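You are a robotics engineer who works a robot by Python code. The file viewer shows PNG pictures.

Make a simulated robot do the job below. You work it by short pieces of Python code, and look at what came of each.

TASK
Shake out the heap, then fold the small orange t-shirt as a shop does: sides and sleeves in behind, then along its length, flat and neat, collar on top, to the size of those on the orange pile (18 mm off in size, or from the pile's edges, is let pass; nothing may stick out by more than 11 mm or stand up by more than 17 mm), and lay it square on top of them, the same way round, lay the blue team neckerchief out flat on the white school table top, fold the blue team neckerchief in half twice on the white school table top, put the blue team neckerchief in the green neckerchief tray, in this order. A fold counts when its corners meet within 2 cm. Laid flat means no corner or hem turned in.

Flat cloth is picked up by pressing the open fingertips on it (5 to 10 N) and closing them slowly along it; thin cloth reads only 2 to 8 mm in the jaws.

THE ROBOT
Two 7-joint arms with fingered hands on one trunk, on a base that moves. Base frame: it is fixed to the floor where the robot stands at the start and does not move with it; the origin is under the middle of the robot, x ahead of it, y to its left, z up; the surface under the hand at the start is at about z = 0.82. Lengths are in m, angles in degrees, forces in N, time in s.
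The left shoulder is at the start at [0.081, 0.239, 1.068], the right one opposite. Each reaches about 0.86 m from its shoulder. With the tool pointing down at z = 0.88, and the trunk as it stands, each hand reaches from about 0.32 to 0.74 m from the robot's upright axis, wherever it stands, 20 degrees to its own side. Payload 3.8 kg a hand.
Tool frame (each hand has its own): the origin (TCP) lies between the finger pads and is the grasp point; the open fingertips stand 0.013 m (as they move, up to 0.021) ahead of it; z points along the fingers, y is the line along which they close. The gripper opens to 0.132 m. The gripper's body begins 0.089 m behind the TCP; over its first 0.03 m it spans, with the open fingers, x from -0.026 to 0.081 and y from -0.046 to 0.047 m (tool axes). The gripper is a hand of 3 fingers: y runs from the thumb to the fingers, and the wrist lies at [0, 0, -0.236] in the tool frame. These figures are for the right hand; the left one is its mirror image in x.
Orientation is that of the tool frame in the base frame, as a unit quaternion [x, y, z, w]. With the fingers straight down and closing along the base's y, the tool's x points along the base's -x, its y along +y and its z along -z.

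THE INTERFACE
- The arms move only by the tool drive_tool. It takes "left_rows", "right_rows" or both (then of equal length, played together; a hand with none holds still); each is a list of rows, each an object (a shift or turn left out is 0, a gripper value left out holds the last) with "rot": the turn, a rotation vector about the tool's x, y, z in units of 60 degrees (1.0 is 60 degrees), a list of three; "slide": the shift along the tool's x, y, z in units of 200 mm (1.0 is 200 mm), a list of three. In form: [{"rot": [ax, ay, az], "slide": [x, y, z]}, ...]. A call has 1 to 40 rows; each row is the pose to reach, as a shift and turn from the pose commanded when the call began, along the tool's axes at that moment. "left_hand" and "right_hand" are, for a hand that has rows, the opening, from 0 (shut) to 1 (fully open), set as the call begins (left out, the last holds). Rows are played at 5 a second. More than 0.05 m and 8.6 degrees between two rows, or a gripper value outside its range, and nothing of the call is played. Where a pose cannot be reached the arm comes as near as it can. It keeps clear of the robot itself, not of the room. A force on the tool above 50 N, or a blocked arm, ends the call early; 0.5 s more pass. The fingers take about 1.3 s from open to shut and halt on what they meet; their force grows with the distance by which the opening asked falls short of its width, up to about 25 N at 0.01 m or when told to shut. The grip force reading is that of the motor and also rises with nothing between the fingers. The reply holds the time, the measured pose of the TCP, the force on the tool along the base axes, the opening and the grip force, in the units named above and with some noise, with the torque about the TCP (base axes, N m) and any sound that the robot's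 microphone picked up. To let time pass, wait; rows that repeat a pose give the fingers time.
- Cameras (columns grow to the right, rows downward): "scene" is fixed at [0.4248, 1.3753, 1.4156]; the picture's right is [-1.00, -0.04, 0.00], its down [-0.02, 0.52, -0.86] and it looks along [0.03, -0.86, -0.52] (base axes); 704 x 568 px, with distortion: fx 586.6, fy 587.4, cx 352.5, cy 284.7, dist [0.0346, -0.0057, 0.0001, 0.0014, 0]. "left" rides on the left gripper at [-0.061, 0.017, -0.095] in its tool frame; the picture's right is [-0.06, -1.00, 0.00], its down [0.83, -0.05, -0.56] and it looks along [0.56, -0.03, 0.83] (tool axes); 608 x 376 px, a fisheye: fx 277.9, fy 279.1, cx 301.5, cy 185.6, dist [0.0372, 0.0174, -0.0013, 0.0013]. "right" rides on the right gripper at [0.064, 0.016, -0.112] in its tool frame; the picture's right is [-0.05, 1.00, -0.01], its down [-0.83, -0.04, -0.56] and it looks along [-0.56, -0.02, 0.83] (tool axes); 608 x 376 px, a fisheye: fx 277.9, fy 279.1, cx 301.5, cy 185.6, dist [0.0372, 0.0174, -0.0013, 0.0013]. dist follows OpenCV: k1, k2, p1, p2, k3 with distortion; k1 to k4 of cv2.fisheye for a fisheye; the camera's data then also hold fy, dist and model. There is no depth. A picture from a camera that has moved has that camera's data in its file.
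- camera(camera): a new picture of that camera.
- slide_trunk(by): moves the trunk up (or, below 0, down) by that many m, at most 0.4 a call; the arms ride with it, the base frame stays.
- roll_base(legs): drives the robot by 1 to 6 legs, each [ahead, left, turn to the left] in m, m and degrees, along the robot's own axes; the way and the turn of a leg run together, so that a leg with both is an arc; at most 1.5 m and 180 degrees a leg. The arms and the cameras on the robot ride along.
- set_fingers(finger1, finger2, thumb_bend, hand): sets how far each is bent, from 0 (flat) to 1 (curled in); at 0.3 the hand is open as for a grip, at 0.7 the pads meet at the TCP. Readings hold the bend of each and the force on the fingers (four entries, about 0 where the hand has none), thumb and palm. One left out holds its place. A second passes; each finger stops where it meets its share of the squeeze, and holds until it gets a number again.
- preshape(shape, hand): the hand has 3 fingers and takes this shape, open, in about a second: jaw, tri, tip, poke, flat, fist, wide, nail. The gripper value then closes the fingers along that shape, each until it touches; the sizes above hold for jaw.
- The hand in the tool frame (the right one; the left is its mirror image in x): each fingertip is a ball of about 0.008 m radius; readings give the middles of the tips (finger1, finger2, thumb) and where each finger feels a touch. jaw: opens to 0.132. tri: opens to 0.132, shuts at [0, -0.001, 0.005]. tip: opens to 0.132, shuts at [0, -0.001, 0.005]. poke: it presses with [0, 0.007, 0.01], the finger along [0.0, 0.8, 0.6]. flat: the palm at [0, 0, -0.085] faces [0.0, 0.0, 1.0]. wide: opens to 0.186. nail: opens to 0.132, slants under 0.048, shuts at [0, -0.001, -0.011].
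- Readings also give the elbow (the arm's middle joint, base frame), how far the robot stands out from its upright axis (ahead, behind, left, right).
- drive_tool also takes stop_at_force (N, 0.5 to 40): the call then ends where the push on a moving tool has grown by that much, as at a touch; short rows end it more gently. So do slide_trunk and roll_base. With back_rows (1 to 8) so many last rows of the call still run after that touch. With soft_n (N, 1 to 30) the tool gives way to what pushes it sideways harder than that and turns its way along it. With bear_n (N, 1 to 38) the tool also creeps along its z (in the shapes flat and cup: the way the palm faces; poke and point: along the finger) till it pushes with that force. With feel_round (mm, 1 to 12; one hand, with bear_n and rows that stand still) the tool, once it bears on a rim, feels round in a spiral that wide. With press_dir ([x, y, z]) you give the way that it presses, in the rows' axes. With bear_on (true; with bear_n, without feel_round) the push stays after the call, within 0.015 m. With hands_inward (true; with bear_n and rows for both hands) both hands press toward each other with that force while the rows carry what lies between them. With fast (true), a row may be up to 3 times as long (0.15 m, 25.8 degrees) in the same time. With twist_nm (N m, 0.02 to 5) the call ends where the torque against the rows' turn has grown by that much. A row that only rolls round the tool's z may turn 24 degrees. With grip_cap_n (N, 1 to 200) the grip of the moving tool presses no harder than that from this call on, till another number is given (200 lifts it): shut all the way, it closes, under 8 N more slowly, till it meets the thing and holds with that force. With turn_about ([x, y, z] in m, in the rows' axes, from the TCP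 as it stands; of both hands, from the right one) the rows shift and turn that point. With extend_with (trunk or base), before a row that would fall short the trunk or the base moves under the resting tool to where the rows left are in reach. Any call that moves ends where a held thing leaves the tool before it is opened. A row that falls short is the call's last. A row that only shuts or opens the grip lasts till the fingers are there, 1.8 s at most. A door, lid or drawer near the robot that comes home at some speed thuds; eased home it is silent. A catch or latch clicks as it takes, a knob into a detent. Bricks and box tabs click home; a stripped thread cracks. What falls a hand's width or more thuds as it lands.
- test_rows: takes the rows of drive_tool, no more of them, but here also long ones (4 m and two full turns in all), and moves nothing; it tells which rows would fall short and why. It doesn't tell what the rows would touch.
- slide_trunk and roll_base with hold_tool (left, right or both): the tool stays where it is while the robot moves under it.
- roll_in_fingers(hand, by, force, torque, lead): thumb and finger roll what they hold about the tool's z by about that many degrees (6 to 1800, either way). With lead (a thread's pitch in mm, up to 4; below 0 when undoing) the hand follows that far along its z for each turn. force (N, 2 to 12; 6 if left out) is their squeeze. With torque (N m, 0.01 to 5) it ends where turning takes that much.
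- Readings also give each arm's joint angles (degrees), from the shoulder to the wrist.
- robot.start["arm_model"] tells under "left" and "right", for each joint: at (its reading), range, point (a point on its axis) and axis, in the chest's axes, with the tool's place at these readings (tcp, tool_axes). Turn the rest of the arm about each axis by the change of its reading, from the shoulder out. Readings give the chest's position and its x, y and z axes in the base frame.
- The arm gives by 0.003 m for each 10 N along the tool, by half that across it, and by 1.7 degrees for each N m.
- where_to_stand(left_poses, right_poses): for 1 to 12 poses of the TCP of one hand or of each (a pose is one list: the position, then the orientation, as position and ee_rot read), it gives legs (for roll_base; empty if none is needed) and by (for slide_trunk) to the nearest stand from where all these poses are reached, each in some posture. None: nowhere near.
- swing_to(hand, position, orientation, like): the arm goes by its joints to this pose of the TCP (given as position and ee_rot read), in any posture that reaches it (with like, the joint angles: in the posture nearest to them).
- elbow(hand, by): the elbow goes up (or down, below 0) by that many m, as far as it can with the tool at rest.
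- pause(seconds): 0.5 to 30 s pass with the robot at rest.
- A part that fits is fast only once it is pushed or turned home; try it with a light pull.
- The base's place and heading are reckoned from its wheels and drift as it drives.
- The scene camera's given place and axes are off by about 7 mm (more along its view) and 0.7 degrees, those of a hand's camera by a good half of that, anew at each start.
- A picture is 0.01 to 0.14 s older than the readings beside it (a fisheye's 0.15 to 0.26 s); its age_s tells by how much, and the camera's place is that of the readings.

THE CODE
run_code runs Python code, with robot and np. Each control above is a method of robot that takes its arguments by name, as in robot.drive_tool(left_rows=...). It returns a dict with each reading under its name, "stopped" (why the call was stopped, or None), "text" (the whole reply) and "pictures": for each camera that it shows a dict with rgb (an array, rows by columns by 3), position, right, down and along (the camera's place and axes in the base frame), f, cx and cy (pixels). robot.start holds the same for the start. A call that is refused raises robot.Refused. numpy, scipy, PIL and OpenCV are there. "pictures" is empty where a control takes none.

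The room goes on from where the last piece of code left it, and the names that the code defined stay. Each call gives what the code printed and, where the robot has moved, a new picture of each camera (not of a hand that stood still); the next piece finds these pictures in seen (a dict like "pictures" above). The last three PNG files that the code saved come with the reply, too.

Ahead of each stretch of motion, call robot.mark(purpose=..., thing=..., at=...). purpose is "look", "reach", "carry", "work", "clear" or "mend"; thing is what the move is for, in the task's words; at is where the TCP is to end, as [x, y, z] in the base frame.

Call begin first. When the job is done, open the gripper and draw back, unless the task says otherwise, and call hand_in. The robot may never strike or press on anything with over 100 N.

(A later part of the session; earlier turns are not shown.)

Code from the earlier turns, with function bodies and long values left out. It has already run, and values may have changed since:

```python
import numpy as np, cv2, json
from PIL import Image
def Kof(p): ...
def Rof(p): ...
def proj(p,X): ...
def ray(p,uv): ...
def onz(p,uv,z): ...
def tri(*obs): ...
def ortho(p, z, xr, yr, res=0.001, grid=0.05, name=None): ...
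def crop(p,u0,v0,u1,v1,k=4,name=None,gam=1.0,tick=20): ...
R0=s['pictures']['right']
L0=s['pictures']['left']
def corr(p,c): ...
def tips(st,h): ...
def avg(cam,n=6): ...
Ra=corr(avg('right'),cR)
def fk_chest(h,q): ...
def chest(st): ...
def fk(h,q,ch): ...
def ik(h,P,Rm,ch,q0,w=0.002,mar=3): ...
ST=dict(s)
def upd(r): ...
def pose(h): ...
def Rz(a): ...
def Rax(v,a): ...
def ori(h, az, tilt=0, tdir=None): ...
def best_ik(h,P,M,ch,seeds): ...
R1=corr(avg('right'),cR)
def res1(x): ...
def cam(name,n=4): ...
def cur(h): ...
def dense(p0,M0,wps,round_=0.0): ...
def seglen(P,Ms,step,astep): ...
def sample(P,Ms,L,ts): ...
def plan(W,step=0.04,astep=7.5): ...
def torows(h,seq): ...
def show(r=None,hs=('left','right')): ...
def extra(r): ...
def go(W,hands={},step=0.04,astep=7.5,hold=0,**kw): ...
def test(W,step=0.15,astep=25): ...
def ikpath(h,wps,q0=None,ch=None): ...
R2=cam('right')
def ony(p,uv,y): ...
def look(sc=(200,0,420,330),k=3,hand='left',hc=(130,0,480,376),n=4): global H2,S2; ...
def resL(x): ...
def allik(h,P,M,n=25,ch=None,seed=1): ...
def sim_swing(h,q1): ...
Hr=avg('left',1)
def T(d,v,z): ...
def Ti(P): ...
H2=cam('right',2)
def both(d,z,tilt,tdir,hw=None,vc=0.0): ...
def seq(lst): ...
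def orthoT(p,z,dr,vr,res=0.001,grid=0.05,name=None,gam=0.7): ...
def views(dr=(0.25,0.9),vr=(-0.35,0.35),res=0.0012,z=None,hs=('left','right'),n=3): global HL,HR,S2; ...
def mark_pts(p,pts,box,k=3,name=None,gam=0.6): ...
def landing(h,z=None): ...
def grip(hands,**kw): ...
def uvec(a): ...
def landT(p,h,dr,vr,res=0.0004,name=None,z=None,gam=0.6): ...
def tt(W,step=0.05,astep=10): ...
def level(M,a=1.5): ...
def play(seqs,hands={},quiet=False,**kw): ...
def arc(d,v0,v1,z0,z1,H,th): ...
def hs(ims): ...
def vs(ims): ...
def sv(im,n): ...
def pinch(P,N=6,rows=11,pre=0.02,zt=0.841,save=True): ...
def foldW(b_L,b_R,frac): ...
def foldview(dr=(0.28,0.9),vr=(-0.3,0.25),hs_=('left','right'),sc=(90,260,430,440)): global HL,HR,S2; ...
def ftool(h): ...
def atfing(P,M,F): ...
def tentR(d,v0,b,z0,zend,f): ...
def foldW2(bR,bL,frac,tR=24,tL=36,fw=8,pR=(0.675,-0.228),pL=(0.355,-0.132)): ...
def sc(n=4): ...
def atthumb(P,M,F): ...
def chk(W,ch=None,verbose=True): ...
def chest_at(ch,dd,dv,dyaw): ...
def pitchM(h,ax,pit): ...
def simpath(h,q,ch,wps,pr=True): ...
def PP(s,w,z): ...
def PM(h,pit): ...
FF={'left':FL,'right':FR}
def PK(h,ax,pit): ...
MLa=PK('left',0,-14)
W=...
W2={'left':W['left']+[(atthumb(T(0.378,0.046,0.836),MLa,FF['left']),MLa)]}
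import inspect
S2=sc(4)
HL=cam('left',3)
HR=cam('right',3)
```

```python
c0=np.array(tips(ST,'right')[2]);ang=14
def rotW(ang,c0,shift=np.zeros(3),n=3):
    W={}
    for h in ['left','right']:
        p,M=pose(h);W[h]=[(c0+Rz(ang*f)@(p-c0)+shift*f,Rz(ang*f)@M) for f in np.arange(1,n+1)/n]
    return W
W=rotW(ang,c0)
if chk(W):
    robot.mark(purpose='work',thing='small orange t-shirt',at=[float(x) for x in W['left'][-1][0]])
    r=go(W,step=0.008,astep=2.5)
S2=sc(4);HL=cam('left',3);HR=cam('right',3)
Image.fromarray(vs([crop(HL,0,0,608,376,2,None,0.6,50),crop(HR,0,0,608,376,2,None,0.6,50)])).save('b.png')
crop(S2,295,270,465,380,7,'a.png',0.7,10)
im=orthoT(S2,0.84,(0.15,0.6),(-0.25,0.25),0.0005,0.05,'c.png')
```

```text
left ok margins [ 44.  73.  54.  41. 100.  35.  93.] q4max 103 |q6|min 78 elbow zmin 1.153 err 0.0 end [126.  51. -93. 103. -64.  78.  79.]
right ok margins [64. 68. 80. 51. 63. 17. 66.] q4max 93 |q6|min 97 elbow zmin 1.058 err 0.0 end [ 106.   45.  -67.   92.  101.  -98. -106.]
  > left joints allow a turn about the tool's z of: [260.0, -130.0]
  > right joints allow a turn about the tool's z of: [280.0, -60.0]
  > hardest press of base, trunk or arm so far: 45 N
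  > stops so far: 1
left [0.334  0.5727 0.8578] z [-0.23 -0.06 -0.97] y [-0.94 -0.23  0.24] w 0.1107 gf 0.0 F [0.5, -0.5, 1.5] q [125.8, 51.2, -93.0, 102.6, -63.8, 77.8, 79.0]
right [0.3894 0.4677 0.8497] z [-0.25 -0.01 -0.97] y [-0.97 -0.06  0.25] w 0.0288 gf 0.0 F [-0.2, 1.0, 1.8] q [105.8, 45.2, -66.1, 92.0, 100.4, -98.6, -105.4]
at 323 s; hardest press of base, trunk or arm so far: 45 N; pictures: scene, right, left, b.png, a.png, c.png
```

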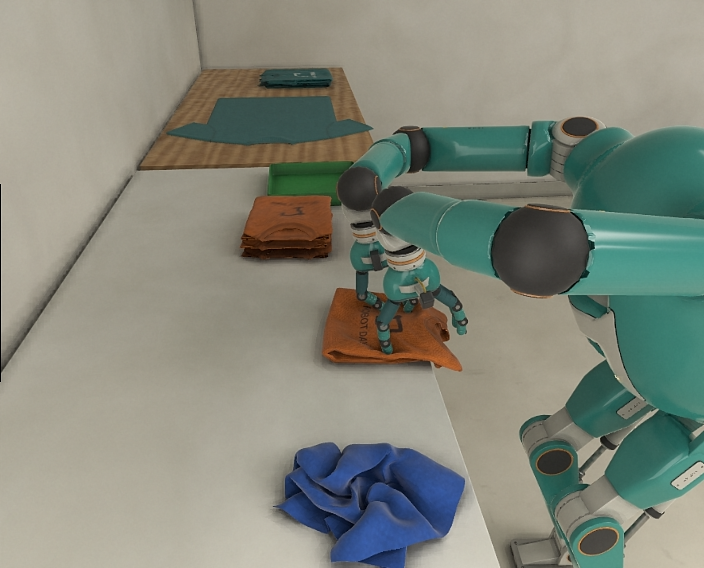

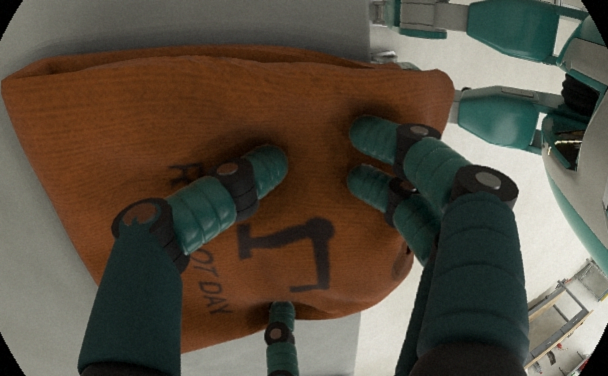

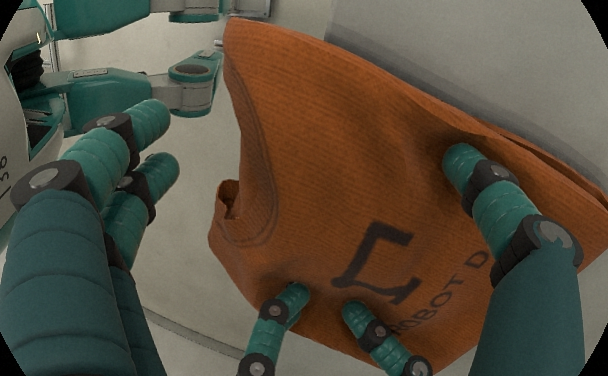

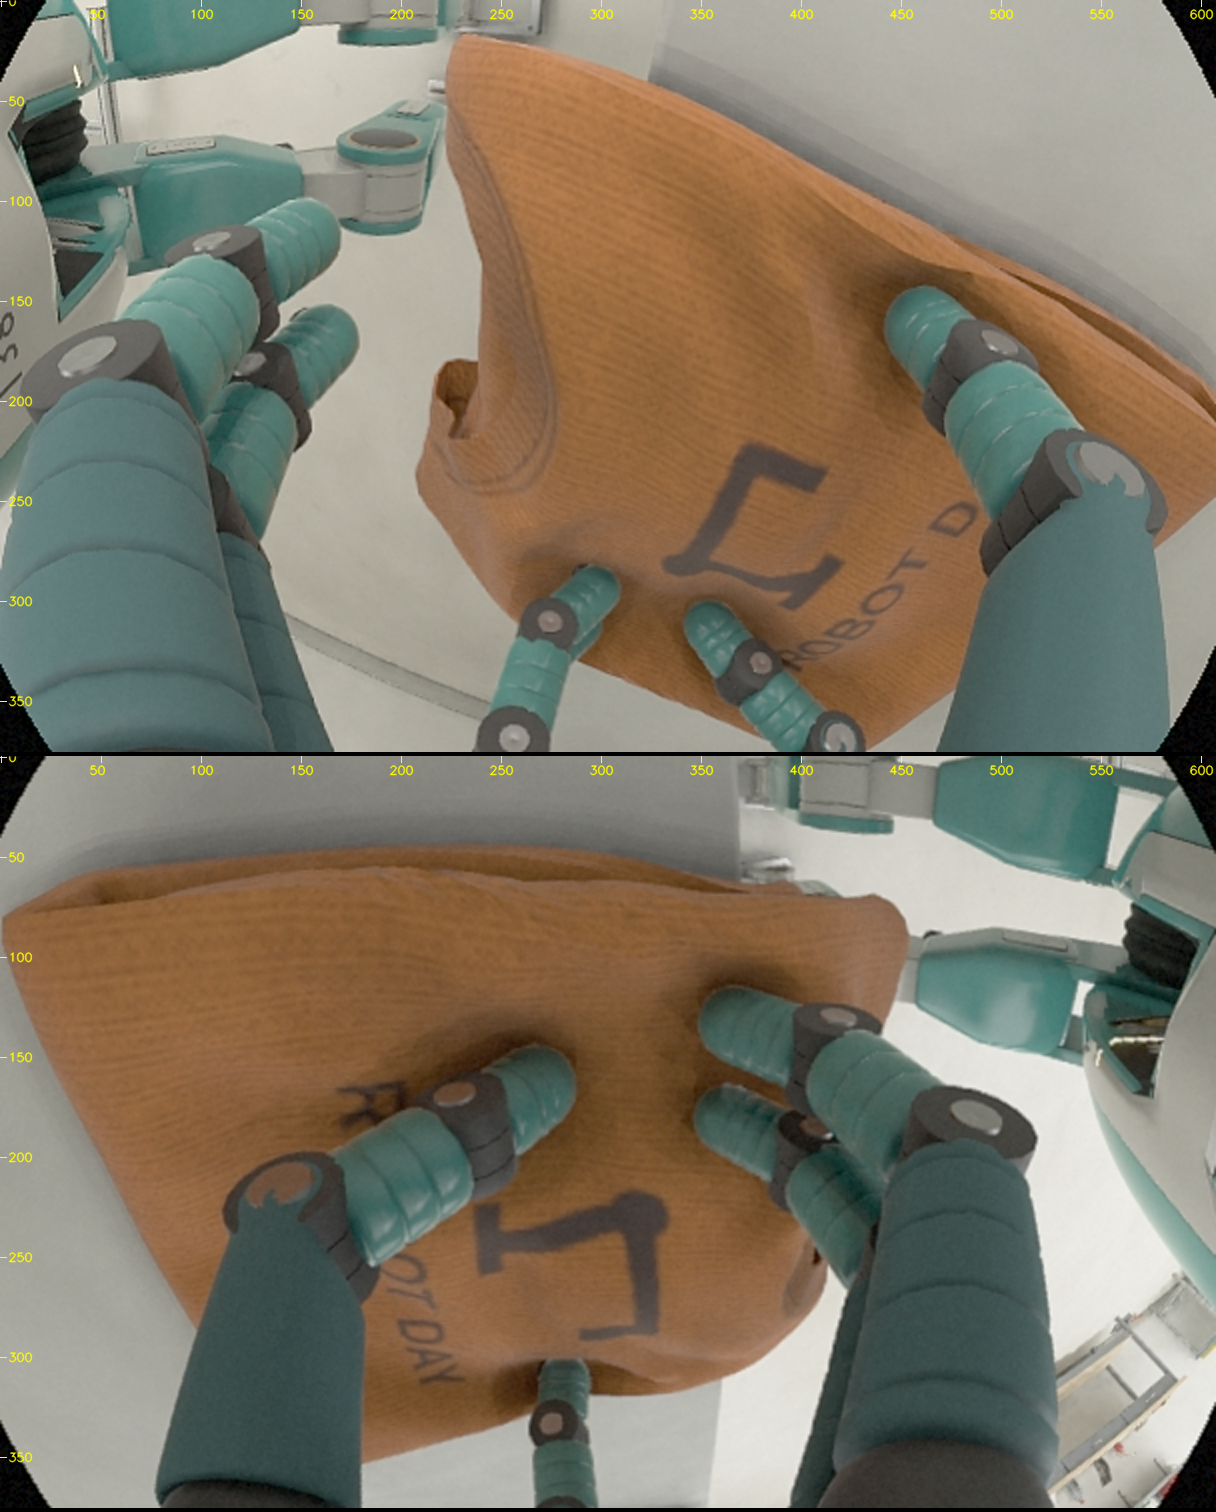

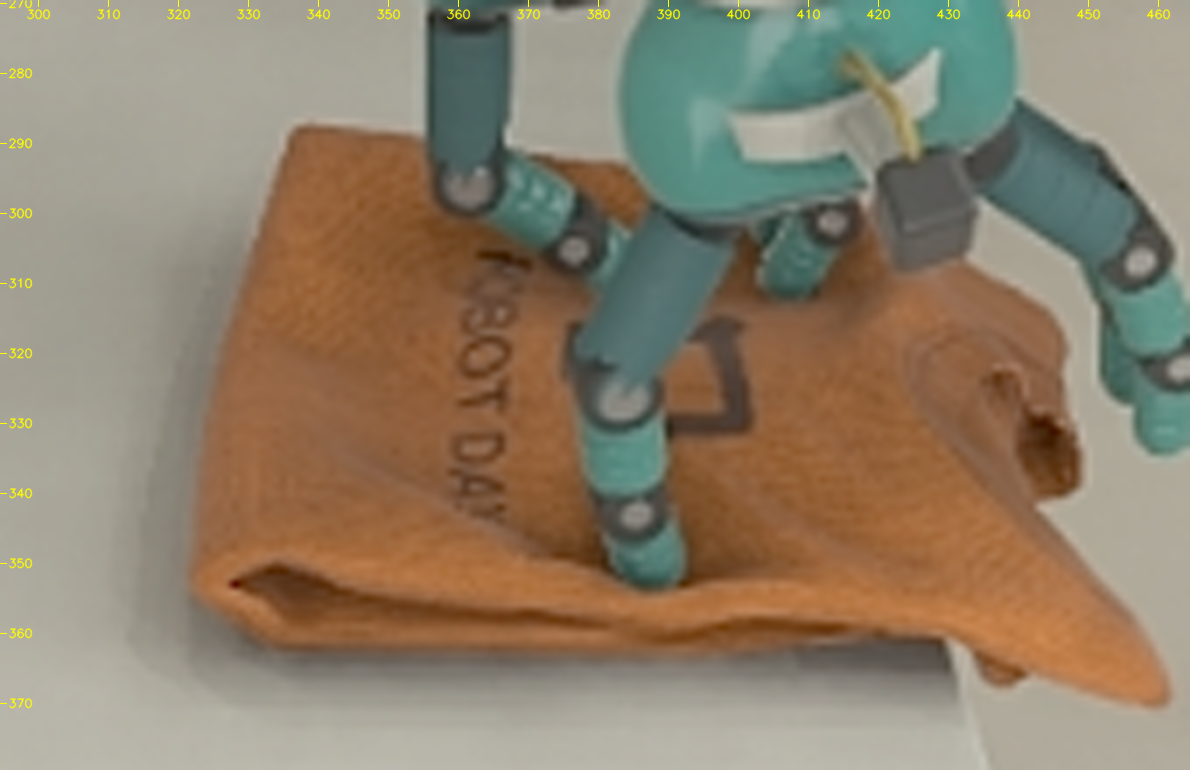

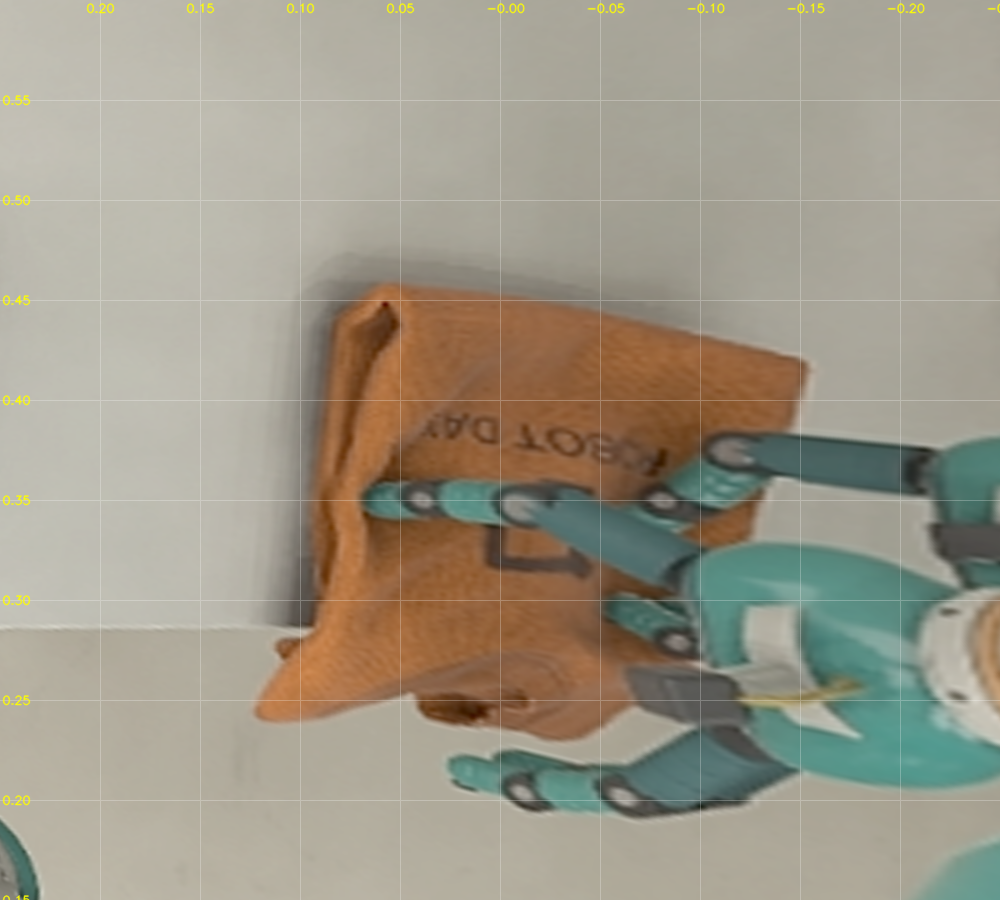

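```python
def tr(a,b):
    r=tri(a,b)
    return r
for n,a,b in [('Ltip',(S2,(461,369)),(HL,(224,25))),('Rneck',(S2,(448,339)),(HL,(222,181))),('collar notch',(S2,(438,323)),(HL,(232,219))),('Rshoulder',(S2,(446,316)),(HL,(208,238))),('Rshoulder2',(HR,(450,80)),(HL,(208,238))),('foldL',(S2,(323,353)),(HL,(607,215))),('foldR',(S2,(337,288)),(HR,(2,80)))]:
    r=tri(a,b);print(n,Ti(r[0]).round(3) if isinstance(r,tuple) else Ti(r).round(3), r[1:] if isinstance(r,tuple) else '')
for z in [0.80,0.81,0.82,0.83]: print('hemL',z,Ti(onz(S2,(438,366.5),z)).round(3),'hemR',Ti(onz(HR,(395,63),z)).round(3))
crop(S2,410,290,480,385,10,'a.png',0.6,10)
crop(HR,330,30,480,130,7,'b.png',0.5,10)
crop(HL,180,0,360,280,4,'c.png',0.5,20)
```

```text
Ltip [0.228 0.082 0.811] ([0.0012, 0.0012],)
Rneck [ 0.222 -0.029  0.793] ([0.0015, 0.0015],)
collar notch [ 0.245 -0.028  0.829] ([0.0007, 0.0007],)
Rshoulder [ 0.219 -0.072  0.815] ([0.0004, 0.0004],)
Rshoulder2 [ 0.214 -0.079  0.811] ([0.0019, 0.0019],)
foldL [0.455 0.052 0.834] ([0.0021, 0.0021],)
foldR [ 0.421 -0.128  0.855] ([0.0016, 0.0016],)
hemL 0.8 [[0.262 0.059 0.8  ]] hemR [[ 0.247 -0.09   0.8  ]]
hemL 0.81 [[0.266 0.072 0.81 ]] hemR [[ 0.253 -0.092  0.81 ]]
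hemL 0.82 [[0.269 0.084 0.82 ]] hemR [[ 0.26  -0.094  0.82 ]]
hemL 0.83 [[0.273 0.097 0.83 ]] hemR [[ 0.266 -0.096  0.83 ]]
at 323 s; hardest press of base, trunk or arm so far: 45 N; pictures: a.png, b.png, c.png
```

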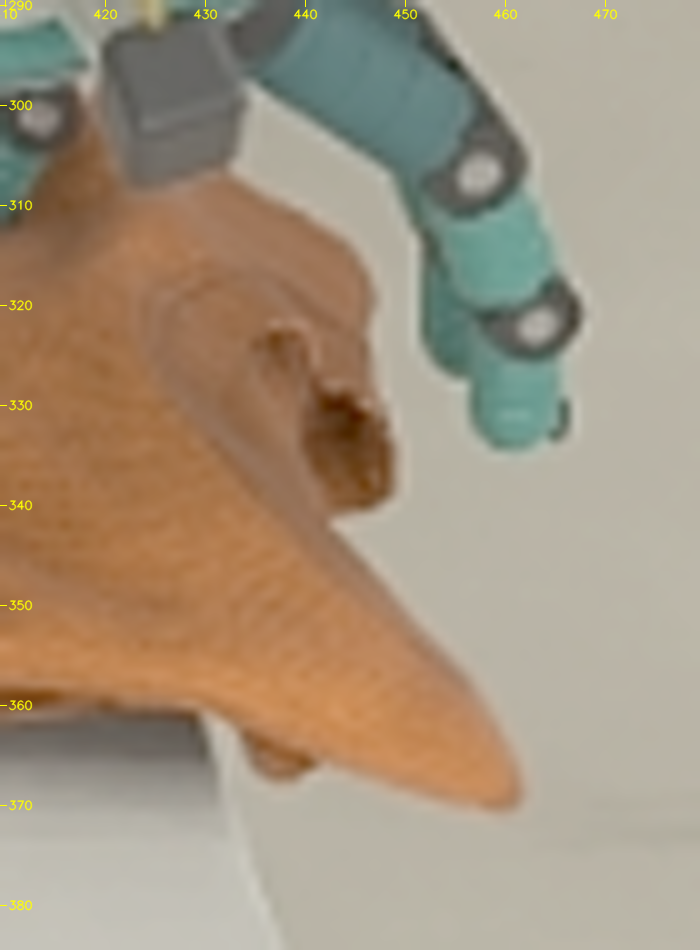

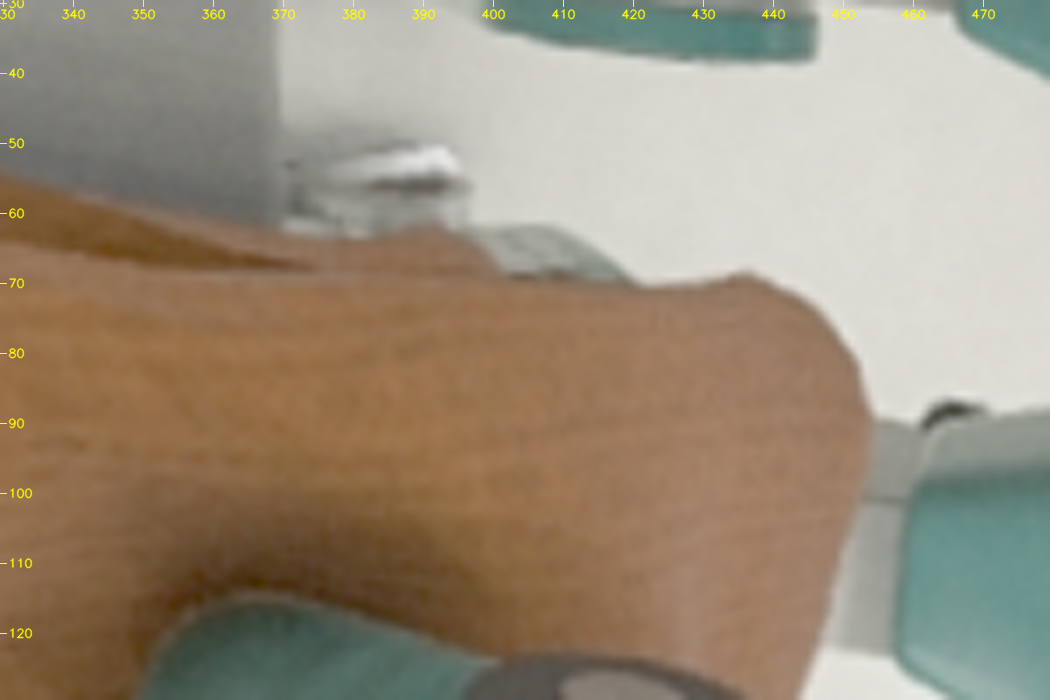

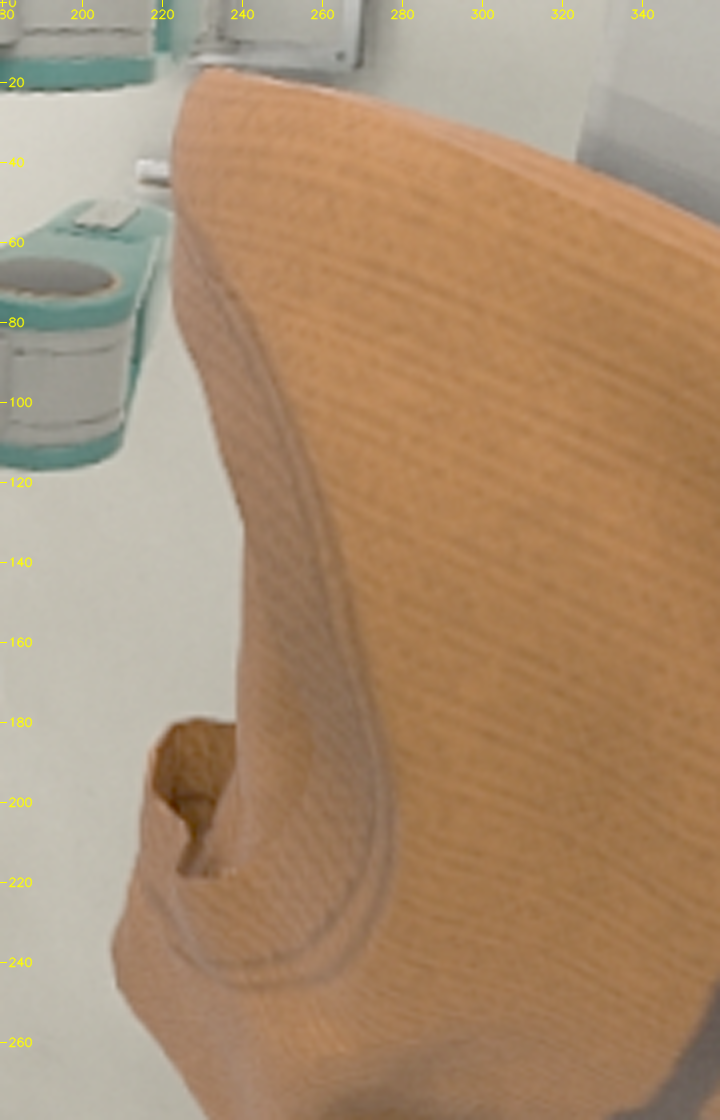

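```python
G=globals()
for k,v in list(G.items()):
    if isinstance(v,dict) and 'rgb' in v: print(k,v['rgb'].shape,np.round(v['position'],3),end=' | ')
print()
print([k for k in G if not k.startswith('_')])
import os;print(sorted(os.listdir('.')))
print(ST['stands out'],ST['robot x, y, heading'],ST['trunk travel left (down, up)'])
```

```text
S0 (568, 704, 3) [0.425 1.375 1.416] | R0 (376, 608, 3) [0.371 0.05  1.15 ] | L0 (376, 608, 3) [0.373 0.391 1.158] | S (568, 704, 3) [0.424 1.375 1.419] | Rr (376, 608, 3) [0.371 0.05  1.15 ] | Ra (376, 608, 3) [0.371 0.05  1.15 ] | Sa (568, 704, 3) [0.424 1.375 1.419] | R1 (376, 608, 3) [0.415 0.585 1.149] | S1 (568, 704, 3) [0.424 1.375 1.419] | L1 (376, 608, 3) [0.376 0.924 1.16 ] | R1raw (376, 608, 3) [0.416 0.585 1.149] | R2 (376, 608, 3) [0.468 0.533 0.993] | S2 (568, 704, 3) [0.426 1.382 1.421] | R1c (376, 608, 3) [0.414 0.585 1.15 ] | L2 (376, 608, 3) [0.543 0.856 0.981] | H2 (376, 608, 3) [0.586 0.484 1.132] | H2raw (376, 608, 3) [0.524 0.798 1.121] | Hr (376, 608, 3) [0.629 0.748 1.154] | P (376, 608, 3) [0.497 0.464 1.506] | HL (376, 608, 3) [0.339 0.624 0.945] | HR (376, 608, 3) [0.406 0.412 0.949] | S3 (568, 704, 3) [0.426 1.382 1.421] | HL0 (376, 608, 3) [0.457 0.513 0.935] | 
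['robot', 'np', 'seen', 'cv2', 'json', 'Image', 's', 'k', 'p', 'im', 'R', 'Kof', 'Rof', 'proj', 'ray', 'onz', 'tri', 'ortho', 'crop', 'S0', 'R0', 'L0', 'a', 'least_squares', 'corr', 'tips', 'tr', 'tl', 'tipobs', 'pairs', 'res', 'o', 'cS', 'cR', 'S', 'Rr', 'b', 'avg', 'Ra', 'Sa', 'AM', 'fk_chest', 'chest', 'fk', 'ik', 'h', 'r', 'pts', 'ST', 'upd', 'pose', 'Rz', 'Rax', 'DOWN', 'ori', 'ch', 'rng', 'seeds', 'best_ik', 'y', 'x', 'q', 'e', 'R1', 'S1', 'L1', 'tr1', 'tl1', 'tipobs1', 'pairs1', 'res1', 'R1raw', 'Slerp', 'cL', 'drift', 'cam', 'CMD', 'cur', 'dense', 'seglen', 'sample', 'plan', 'torows', 'show', 'extra', 'play', 'go', 'test', 'ikpath', 'G', 'W', 'R2', 'S2', 'R1c', 'ony', 'az', 'tilt', 'q0', 'M', 'ML', 't', 'L2', 'g', 'MR', 'look', 'H2', 'H2raw', 'ownL', 'prs', 'resL', 'oL', 'yaw', 'MR2', 'allik', 'sim_swing', 'GL', 'pre', 'Hr', 'nm', 'P', 'rr', 'WL', 'WR', 'HL', 'ML0', 'roll', 'd', 'GR', 'HD', 'O', 'T', 'Ti', 'HR', 'HW', 'both', 'seq', 'shake', 'lay', 'ZT', 'orthoT', 'c', 'W1', 'views', 'X', 'GLs', 'GRs', 'MLs', 'MRs', 'mark_pts', 'landing', 'grip', 'zl', 'zr', 'uvec', 'A', 'B', 'MLh', 'landT', 'tt', 'wp', 'level', 'MRh', 'gl', 'gr', 'DV', 'VV', 'arc', 'ths', 'MLt', 'MRt', 'al', 'be', 'ar', 'br', 'hs', 'vs', 'sv', 'pinch', 'foldW', 'fr', 'foldview', 'ML1', 'MR1', 'inspect', 'f', 'ftool', 'FL', 'FR', 'atfing', 'MLw', 'MRw', 'fl', 'F', 'uv', 'pl', 'Ml', 'Wl', 'MRv', 'tentR', 'foldW2', 'WA', 'WF', 'pr', 'Mr', 'sc', 'S3', 'atthumb', 'th', 'Fw', 'MRa', 'Fc', 'Pth', 'MRb', 'MLu', 'Fm', 'W2', 'MLp', 'HL0', 'MLq', 'chk', 'MLa', 'AX', 'MRf', 'MLf', 'ch0', 'pp', 'MM', 'chU', 'B0', 'chest_at', 'pitchM', 'simpath', 'Q0', 'QE', 'v', 'PA', 'PU', 'PW', 'PF', 'PP', 'up', 'c0', 'dd', 'dv', 'dy', 'out', 'w', 'p0', 'M0', 'wo', 'zm', 'em', 'p1', 'MRg', 'MLg', 'PM', 'VL', 'VR', 'FF', 'pth',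 'W0', 'n', 'PK', 'ang', 'rotW', 'z']
['.link', '.mark', '.new', '.shown', 'a.png', 'b.png', 'c.png', 'now.json', 'pics', 'printed.txt']
[0.58, 0.28, 0.4, 0.4] [-0.0869, 0.4666, 7.3] [-0.37, 0.111]
at 323 s; hardest press of base, trunk or arm so far: 45 N; pictures: none, as the robot has not moved
```

```python
L=sorted(os.listdir('pics'));print(len(L),L[:12],L[-6:])
sc_=[x for x in L if 'scene' in x];print(sc_)
```

```text
', '398_scene.png', '399_scene.json', '399_scene.png', '400_scene.json', '400_scene.png', '401_scene.json', '401_scene.png', '406_scene.json', '406_scene.png', '407_scene.json', '407_scene.png', '408_scene.json', '408_scene.png', '415_scene.json', '415_scene.png', '428_scene.json', '428_scene.png', '430_scene.json', '430_scene.png', '431_scene.json', '431_scene.png', '432_scene.json', '432_scene.png', '439_scene.json', '439_scene.png', '442_scene.json', '442_scene.png', '443_scene.json', '443_scene.png', '444_scene.json', '444_scene.png', '451_scene.json', '451_scene.png', '458_scene.json', '458_scene.png', '461_scene.json', '461_scene.png', '462_scene.json', '462_scene.png', '463_scene.json', '463_scene.png', '470_scene.json', '470_scene.png', '474_scene.json', '474_scene.png', '475_scene.json', '475_scene.png', '476_scene.json', '476_scene.png', '483_scene.json', '483_scene.png', '491_scene.json', '491_scene.png', '499_scene.json', '499_scene.png', '500_scene.json', '500_scene.png', '501_scene.json', '501_scene.png', '502_scene.json', '502_scene.png', '510_scene.json', '510_scene.png', '511_scene.json', '511_scene.png', '512_scene.json', '512_scene.png', '513_scene.json', '513_scene.png', '526_scene.json', '526_scene.png', '527_scene.json', '527_scene.png', '528_scene.json', '528_scene.png', '529_scene.json', '529_scene.png', '537_scene.json', '537_scene.png',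 '539_scene.json', '539_scene.png', '540_scene.json', '540_scene.png', '541_scene.json', '541_scene.png', '542_scene.json', '542_scene.png', '547_scene.json', '547_scene.png', '550_scene.json', '550_scene.png', '551_scene.json', '551_scene.png', '552_scene.json', '552_scene.png', '553_scene.json', '553_scene.png', '558_scene.json', '558_scene.png', '559_scene.json', '559_scene.png', '560_scene.json', '560_scene.png', '561_scene.json', '561_scene.png', '562_scene.json', '562_scene.png', '570_scene.json', '570_scene.png', '572_scene.json', '572_scene.png', '573_scene.json', '573_scene.png', '574_scene.json', '574_scene.png', '575_scene.json', '575_scene.png', '582_scene.json', '582_scene.png', '585_scene.json', '585_scene.png', '586_scene.json', '586_scene.png', '587_scene.json', '587_scene.png', '588_scene.json', '588_scene.png', '595_scene.json', '595_scene.png', '598_scene.json', '598_scene.png', '599_scene.json', '599_scene.png', '600_scene.json', '600_scene.png', '601_scene.json', '601_scene.png', '608_scene.json', '608_scene.png', '613_scene.json', '613_scene.png', '614_scene.json', '614_scene.png', '615_scene.json', '615_scene.png', '616_scene.json', '616_scene.png', '623_scene.json', '623_scene.png', '624_scene.json', '624_scene.png', '625_scene.json', '625_scene.png', '626_scene.json', '626_scene.png', '627_scene.json', '627_scene.png', '636_scene.json', '636_scene.png', '638_scene.json', '638_scene.png', '639_scene.json', '639_scene.png', '640_scene.json', '640_scene.png', '641_scene.json', '641_scene.png', '648_scene.json', '648_scene.png', '661_scene.json', '661_scene.png', '662_scene.json', '662_scene.png', '663_scene.json', '663_scene.png', '664_scene.json', '664_scene.png', '665_scene.json', '665_scene.png', '668_scene.json', '668_scene.png', '669_scene.json',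 '669_scene.png', '670_scene.json', '670_scene.png', '671_scene.json', '671_scene.png', '678_scene.json', '678_scene.png', '681_scene.json', '681_scene.png', '682_scene.json', '682_scene.png', '683_scene.json', '683_scene.png', '684_scene.json', '684_scene.png', '691_scene.json', '691_scene.png', '696_scene.json', '696_scene.png', '697_scene.json', '697_scene.png', '698_scene.json', '698_scene.png', '699_scene.json', '699_scene.png', '700_scene.json', '700_scene.png', '701_scene.json', '701_scene.png', '702_scene.json', '702_scene.png', '703_scene.json', '703_scene.png', '705_scene.json', '705_scene.png', '711_scene.json', '711_scene.png', '712_scene.json', '712_scene.png', '713_scene.json', '713_scene.png', '714_scene.json', '714_scene.png', '720_scene.json', '720_scene.png', '721_scene.json', '721_scene.png', '722_scene.json', '722_scene.png', '723_scene.json', '723_scene.png', '724_scene.json', '724_scene.png', '725_scene.json', '725_scene.png', '726_scene.json', '726_scene.png', '727_scene.json', '727_scene.png', '728_scene.json', '728_scene.png', '737_scene.json', '737_scene.png', '738_scene.json', '738_scene.png', '739_scene.json', '739_scene.png', '740_scene.json', '740_scene.png', '744_scene.json', '744_scene.png', '746_scene.json', '746_scene.png', '747_scene.json', '747_scene.png', '748_scene.json', '748_scene.png', '749_scene.json', '749_scene.png', '753_scene.json', '753_scene.png', '755_scene.json', '755_scene.png', '756_scene.json', '756_scene.png', '757_scene.json', '757_scene.png', '758_scene.json', '758_scene.png', '762_scene.json', '762_scene.png', '765_scene.json', '765_scene.png', '766_scene.json', '766_scene.png', '767_scene.json', '767_scene.png', '768_scene.json', '768_scene.png', '772_scene.json', '772_scene.png', '778_scene.json', '778_scene.png',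 '788_scene.json', '788_scene.png', '789_scene.json', '789_scene.png', '790_scene.json', '790_scene.png', '791_scene.json', '791_scene.png', '798_scene.json', '798_scene.png', '799_scene.json', '799_scene.png', '800_scene.json', '800_scene.png', '801_scene.json', '801_scene.png', '807_scene.json', '807_scene.png', '808_scene.json', '808_scene.png', '809_scene.json', '809_scene.png', '810_scene.json', '810_scene.png', '815_scene.json', '815_scene.png', '816_scene.json', '816_scene.png', '817_scene.json', '817_scene.png', '818_scene.json', '818_scene.png', '824_scene.json', '824_scene.png', '825_scene.json', '825_scene.png', '826_scene.json', '826_scene.png', '827_scene.json', '827_scene.png', '832_scene.json', '832_scene.png', '833_scene.json', '833_scene.png', '834_scene.json', '834_scene.png', '835_scene.json', '835_scene.png', '840_scene.json', '840_scene.png', '841_scene.json', '841_scene.png', '842_scene.json', '842_scene.png', '843_scene.json', '843_scene.png', '850_scene.json', '850_scene.png', '851_scene.json', '851_scene.png', '852_scene.json', '852_scene.png', '853_scene.json', '853_scene.png', '861_scene.json', '861_scene.png', '862_scene.json', '862_scene.png', '863_scene.json', '863_scene.png', '864_scene.json', '864_scene.png', '871_scene.json', '871_scene.png', '872_scene.json', '872_scene.png', '873_scene.json', '873_scene.png', '874_scene.json', '874_scene.png', '881_scene.json', '881_scene.png', '882_scene.json', '882_scene.png', '883_scene.json', '883_scene.png', '884_scene.json', '884_scene.png', '889_scene.json', '889_scene.png', '894_scene.json', '894_scene.png', '895_scene.json', '895_scene.png', '896_scene.json', '896_scene.png', '897_scene.json', '897_scene.png', '899_scene.json', '899_scene.png', '904_scene.json', '904_scene.png', '905_scene.json',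 '905_scene.png', '906_scene.json', '906_scene.png', '907_scene.json', '907_scene.png', '909_scene.json', '909_scene.png', '914_scene.json', '914_scene.png', '915_scene.json', '915_scene.png', '916_scene.json', '916_scene.png', '917_scene.json', '917_scene.png', '923_scene.json', '923_scene.png', '924_scene.json', '924_scene.png', '925_scene.json', '925_scene.png', '926_scene.json', '926_scene.png', '932_scene.json', '932_scene.png', '933_scene.json', '933_scene.png', '934_scene.json', '934_scene.png', '935_scene.json', '935_scene.png', '941_scene.json', '941_scene.png', '942_scene.json', '942_scene.png', '943_scene.json', '943_scene.png', '944_scene.json', '944_scene.png', '953_scene.json', '953_scene.png', '954_scene.json', '954_scene.png', '955_scene.json', '955_scene.png', '956_scene.json', '956_scene.png', '959_scene.json', '959_scene.png', '960_scene.json', '960_scene.png', '961_scene.json', '961_scene.png', '962_scene.json', '962_scene.png', '966_scene.json', '966_scene.png', '968_scene.json', '968_scene.png', '974_scene.json', '974_scene.png', '975_scene.json', '975_scene.png', '976_scene.json', '976_scene.png', '983_scene.json', '983_scene.png', '992_scene.json', '992_scene.png']
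at 323 s; hardest press of base, trunk or arm so far: 45 N; pictures: none, as the robot has not moved
```

```python
ids=sorted(int(x.split('_')[0]) for x in L if x.endswith('_scene.png'))
fn={int(x.split('_')[0]):x for x in L if x.endswith('_scene.png')}
sel=[ids[int(i)] for i in np.linspace(len(ids)*0.15,len(ids)-1,42)]
ims=[]
for i in sel:
    a=np.array(Image.open('pics/'+fn[i]).convert('RGB'))[230:440,180:470].copy();cv2.putText(a,str(i),(3,14),0,0.5,(255,0,0),1);ims.append(a)
sv(vs([hs(ims[j:j+6]) for j in range(0,42,6)]),'a.png')
```

```text
at 323 s; hardest press of base, trunk or arm so far: 45 N; pictures: a.png
```

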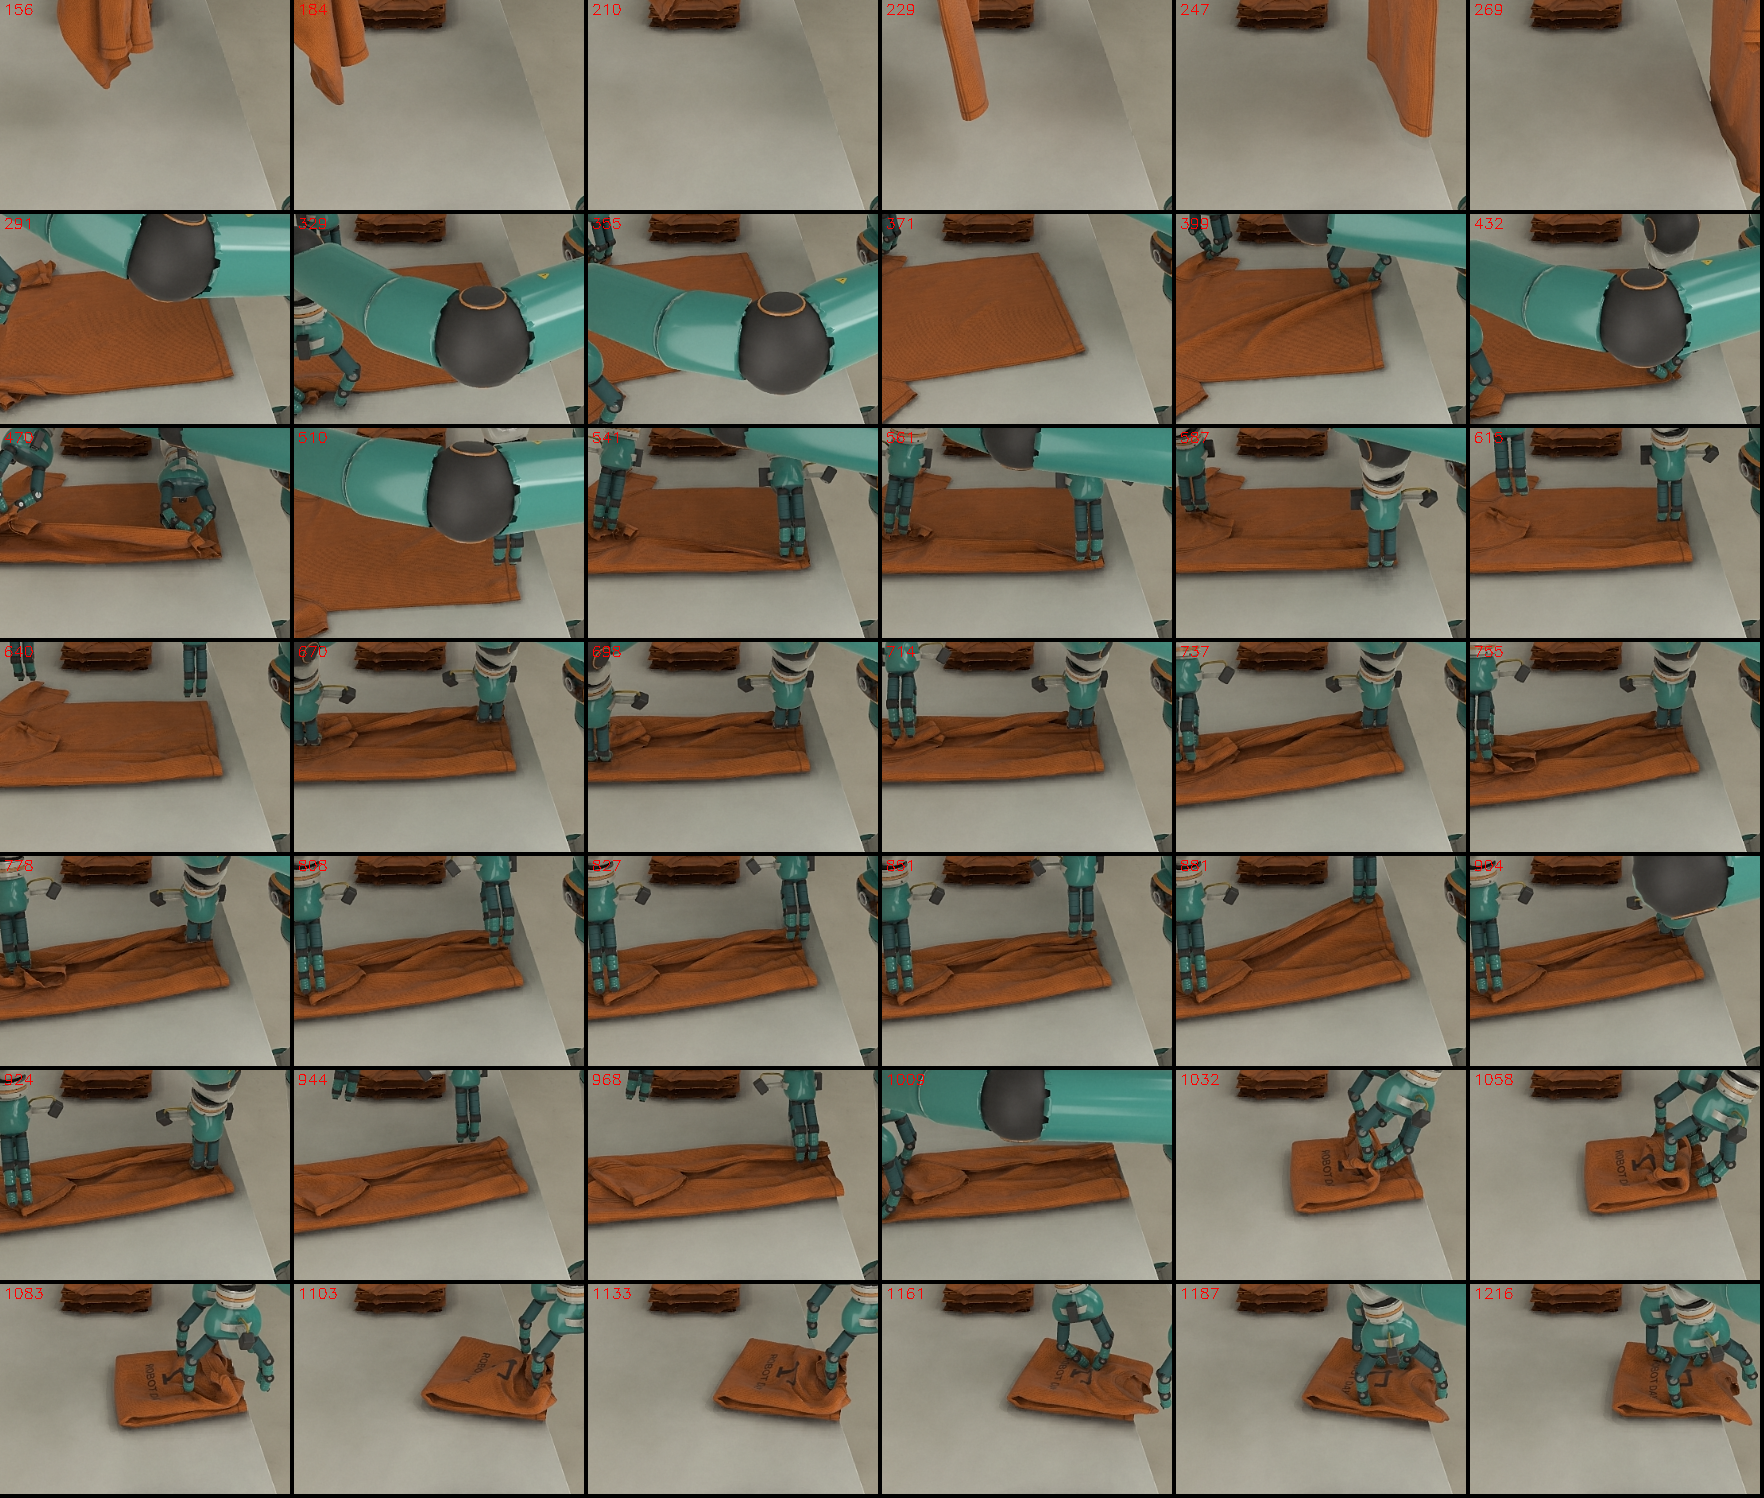

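```python
def oldS(i):
    p=dict(S2);p['rgb']=np.array(Image.open('pics/'+fn[i]).convert('RGB'));return p
sv(hs([orthoT(oldS(i),0.827,(0.25,0.9),(-0.25,0.25),0.0007,0.05) for i in (640,944)]),'a.png')
crop(R0,0,0,608,376,2,'b.png',0.6,50)
im=ortho(dict(Ra,rgb=(255*(Ra['rgb']/255.)**0.6).astype(np.uint8)),0.879,(0.45,0.78),(-0.05,0.32),0.0004,0.02,'c.png')
```

```text
at 323 s; hardest press of base, trunk or arm so far: 45 N; pictures: a.png, b.png, c.png
```

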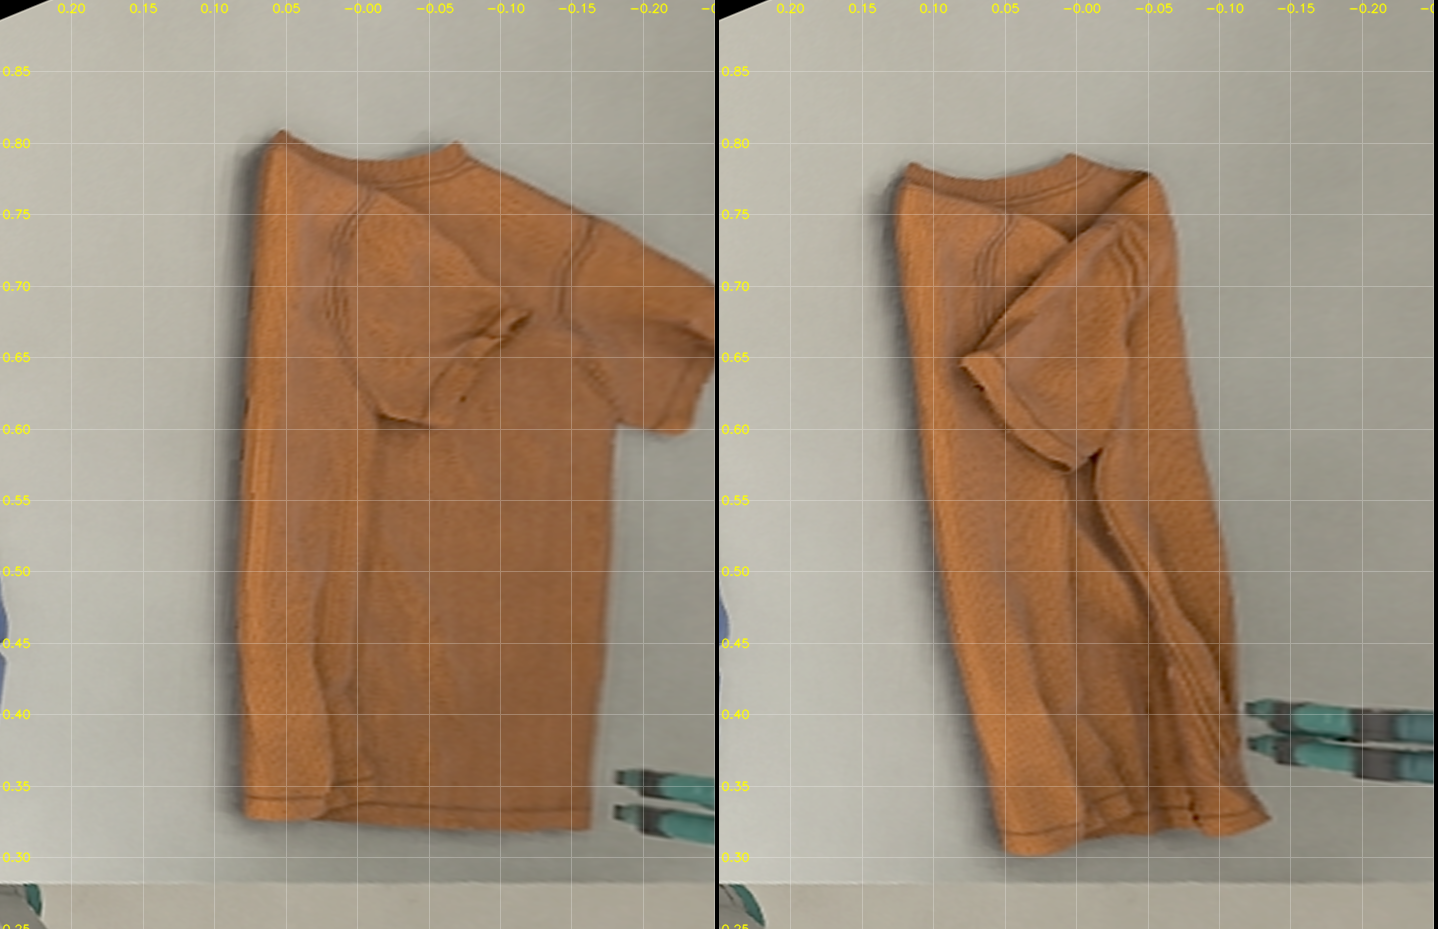

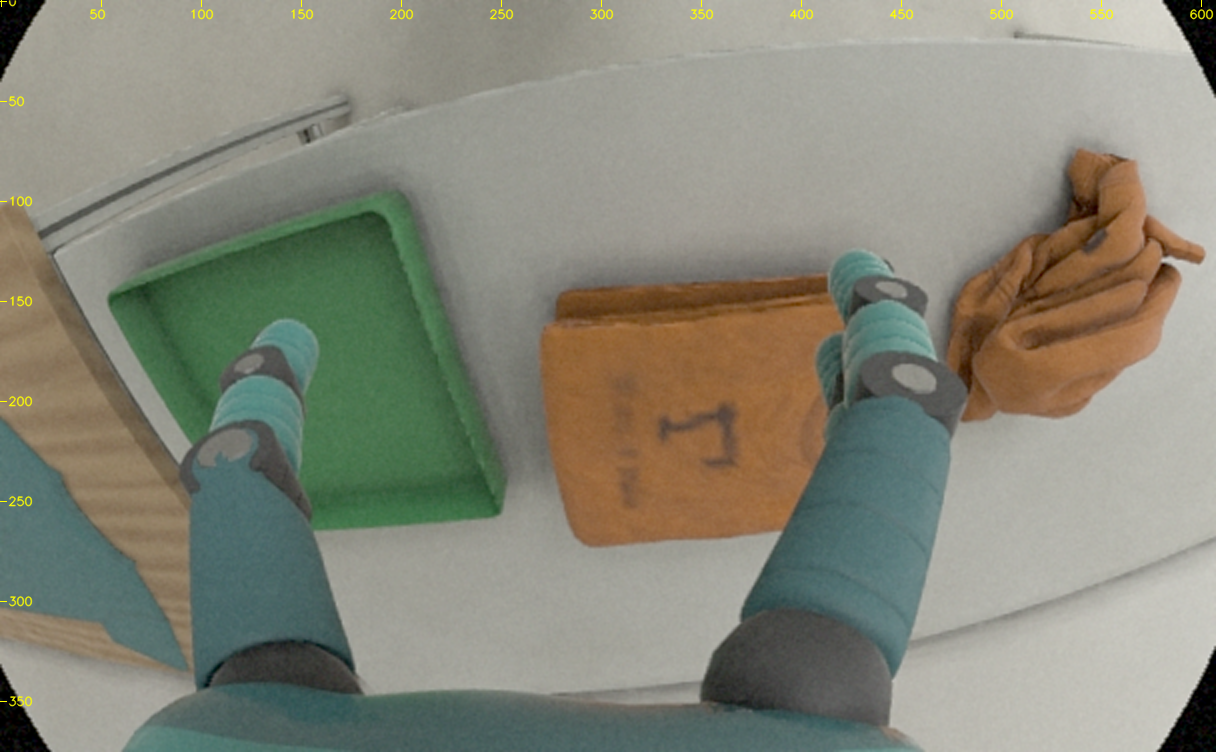

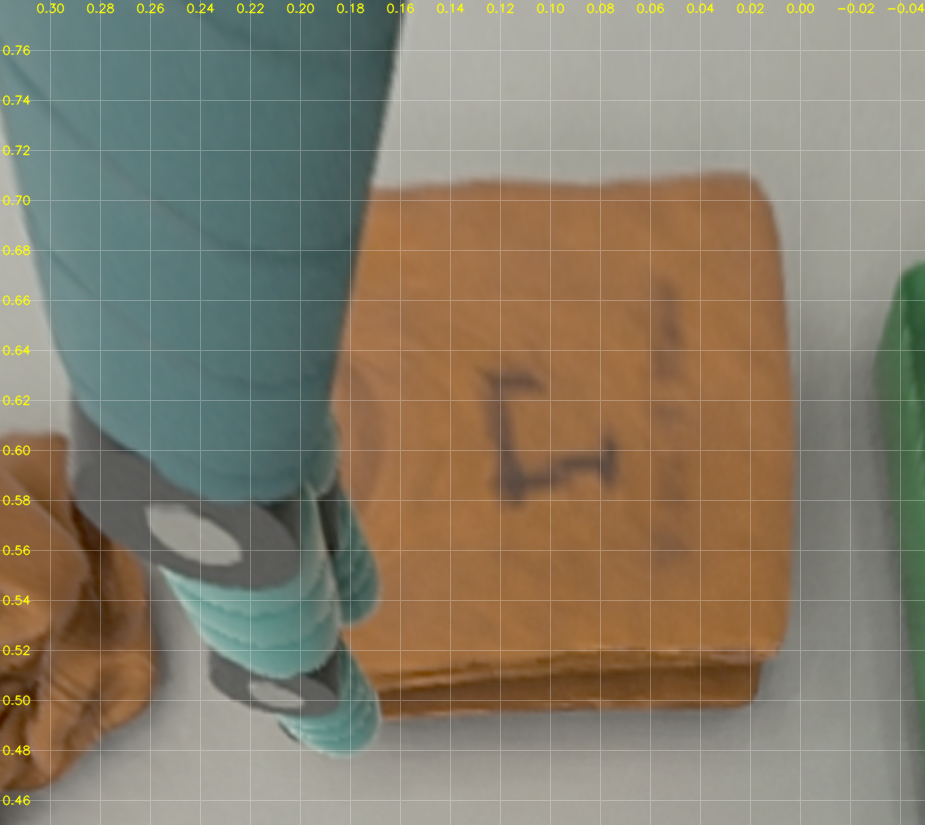

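```python
def showpile(p,k=6,gam=0.55):
    P=np.array([[x,y,z] for x in (0.49,0.72) for y in (0,0.27) for z in (0.823,0.88)])
    uv=np.array(proj(p,P)).reshape(-1,2);u0,v0=np.clip(uv.min(0)-5,0,[600,370]).astype(int);u1,v1=np.clip(uv.max(0)+5,8,[608,376]).astype(int)
    k=max(2,min(8,int(800/max(u1-u0,v1-v0))))
    return crop(p,u0,v0,u1,v1,k,None,gam,20)
ims=[showpile(p) for p in (L0,R1,R2,H2,globals()['P'],Hr)]
sv(vs([hs(ims[:3]),hs(ims[3:])]),'a.png')
im=ortho(dict(S2,rgb=(255*(S2['rgb']/255.)**0.6).astype(np.uint8)),0.879,(0.45,0.78),(-0.05,0.38),0.0004,0.02,'c.png')
```

```text
at 323 s; hardest press of base, trunk or arm so far: 45 N; pictures: c.png
```

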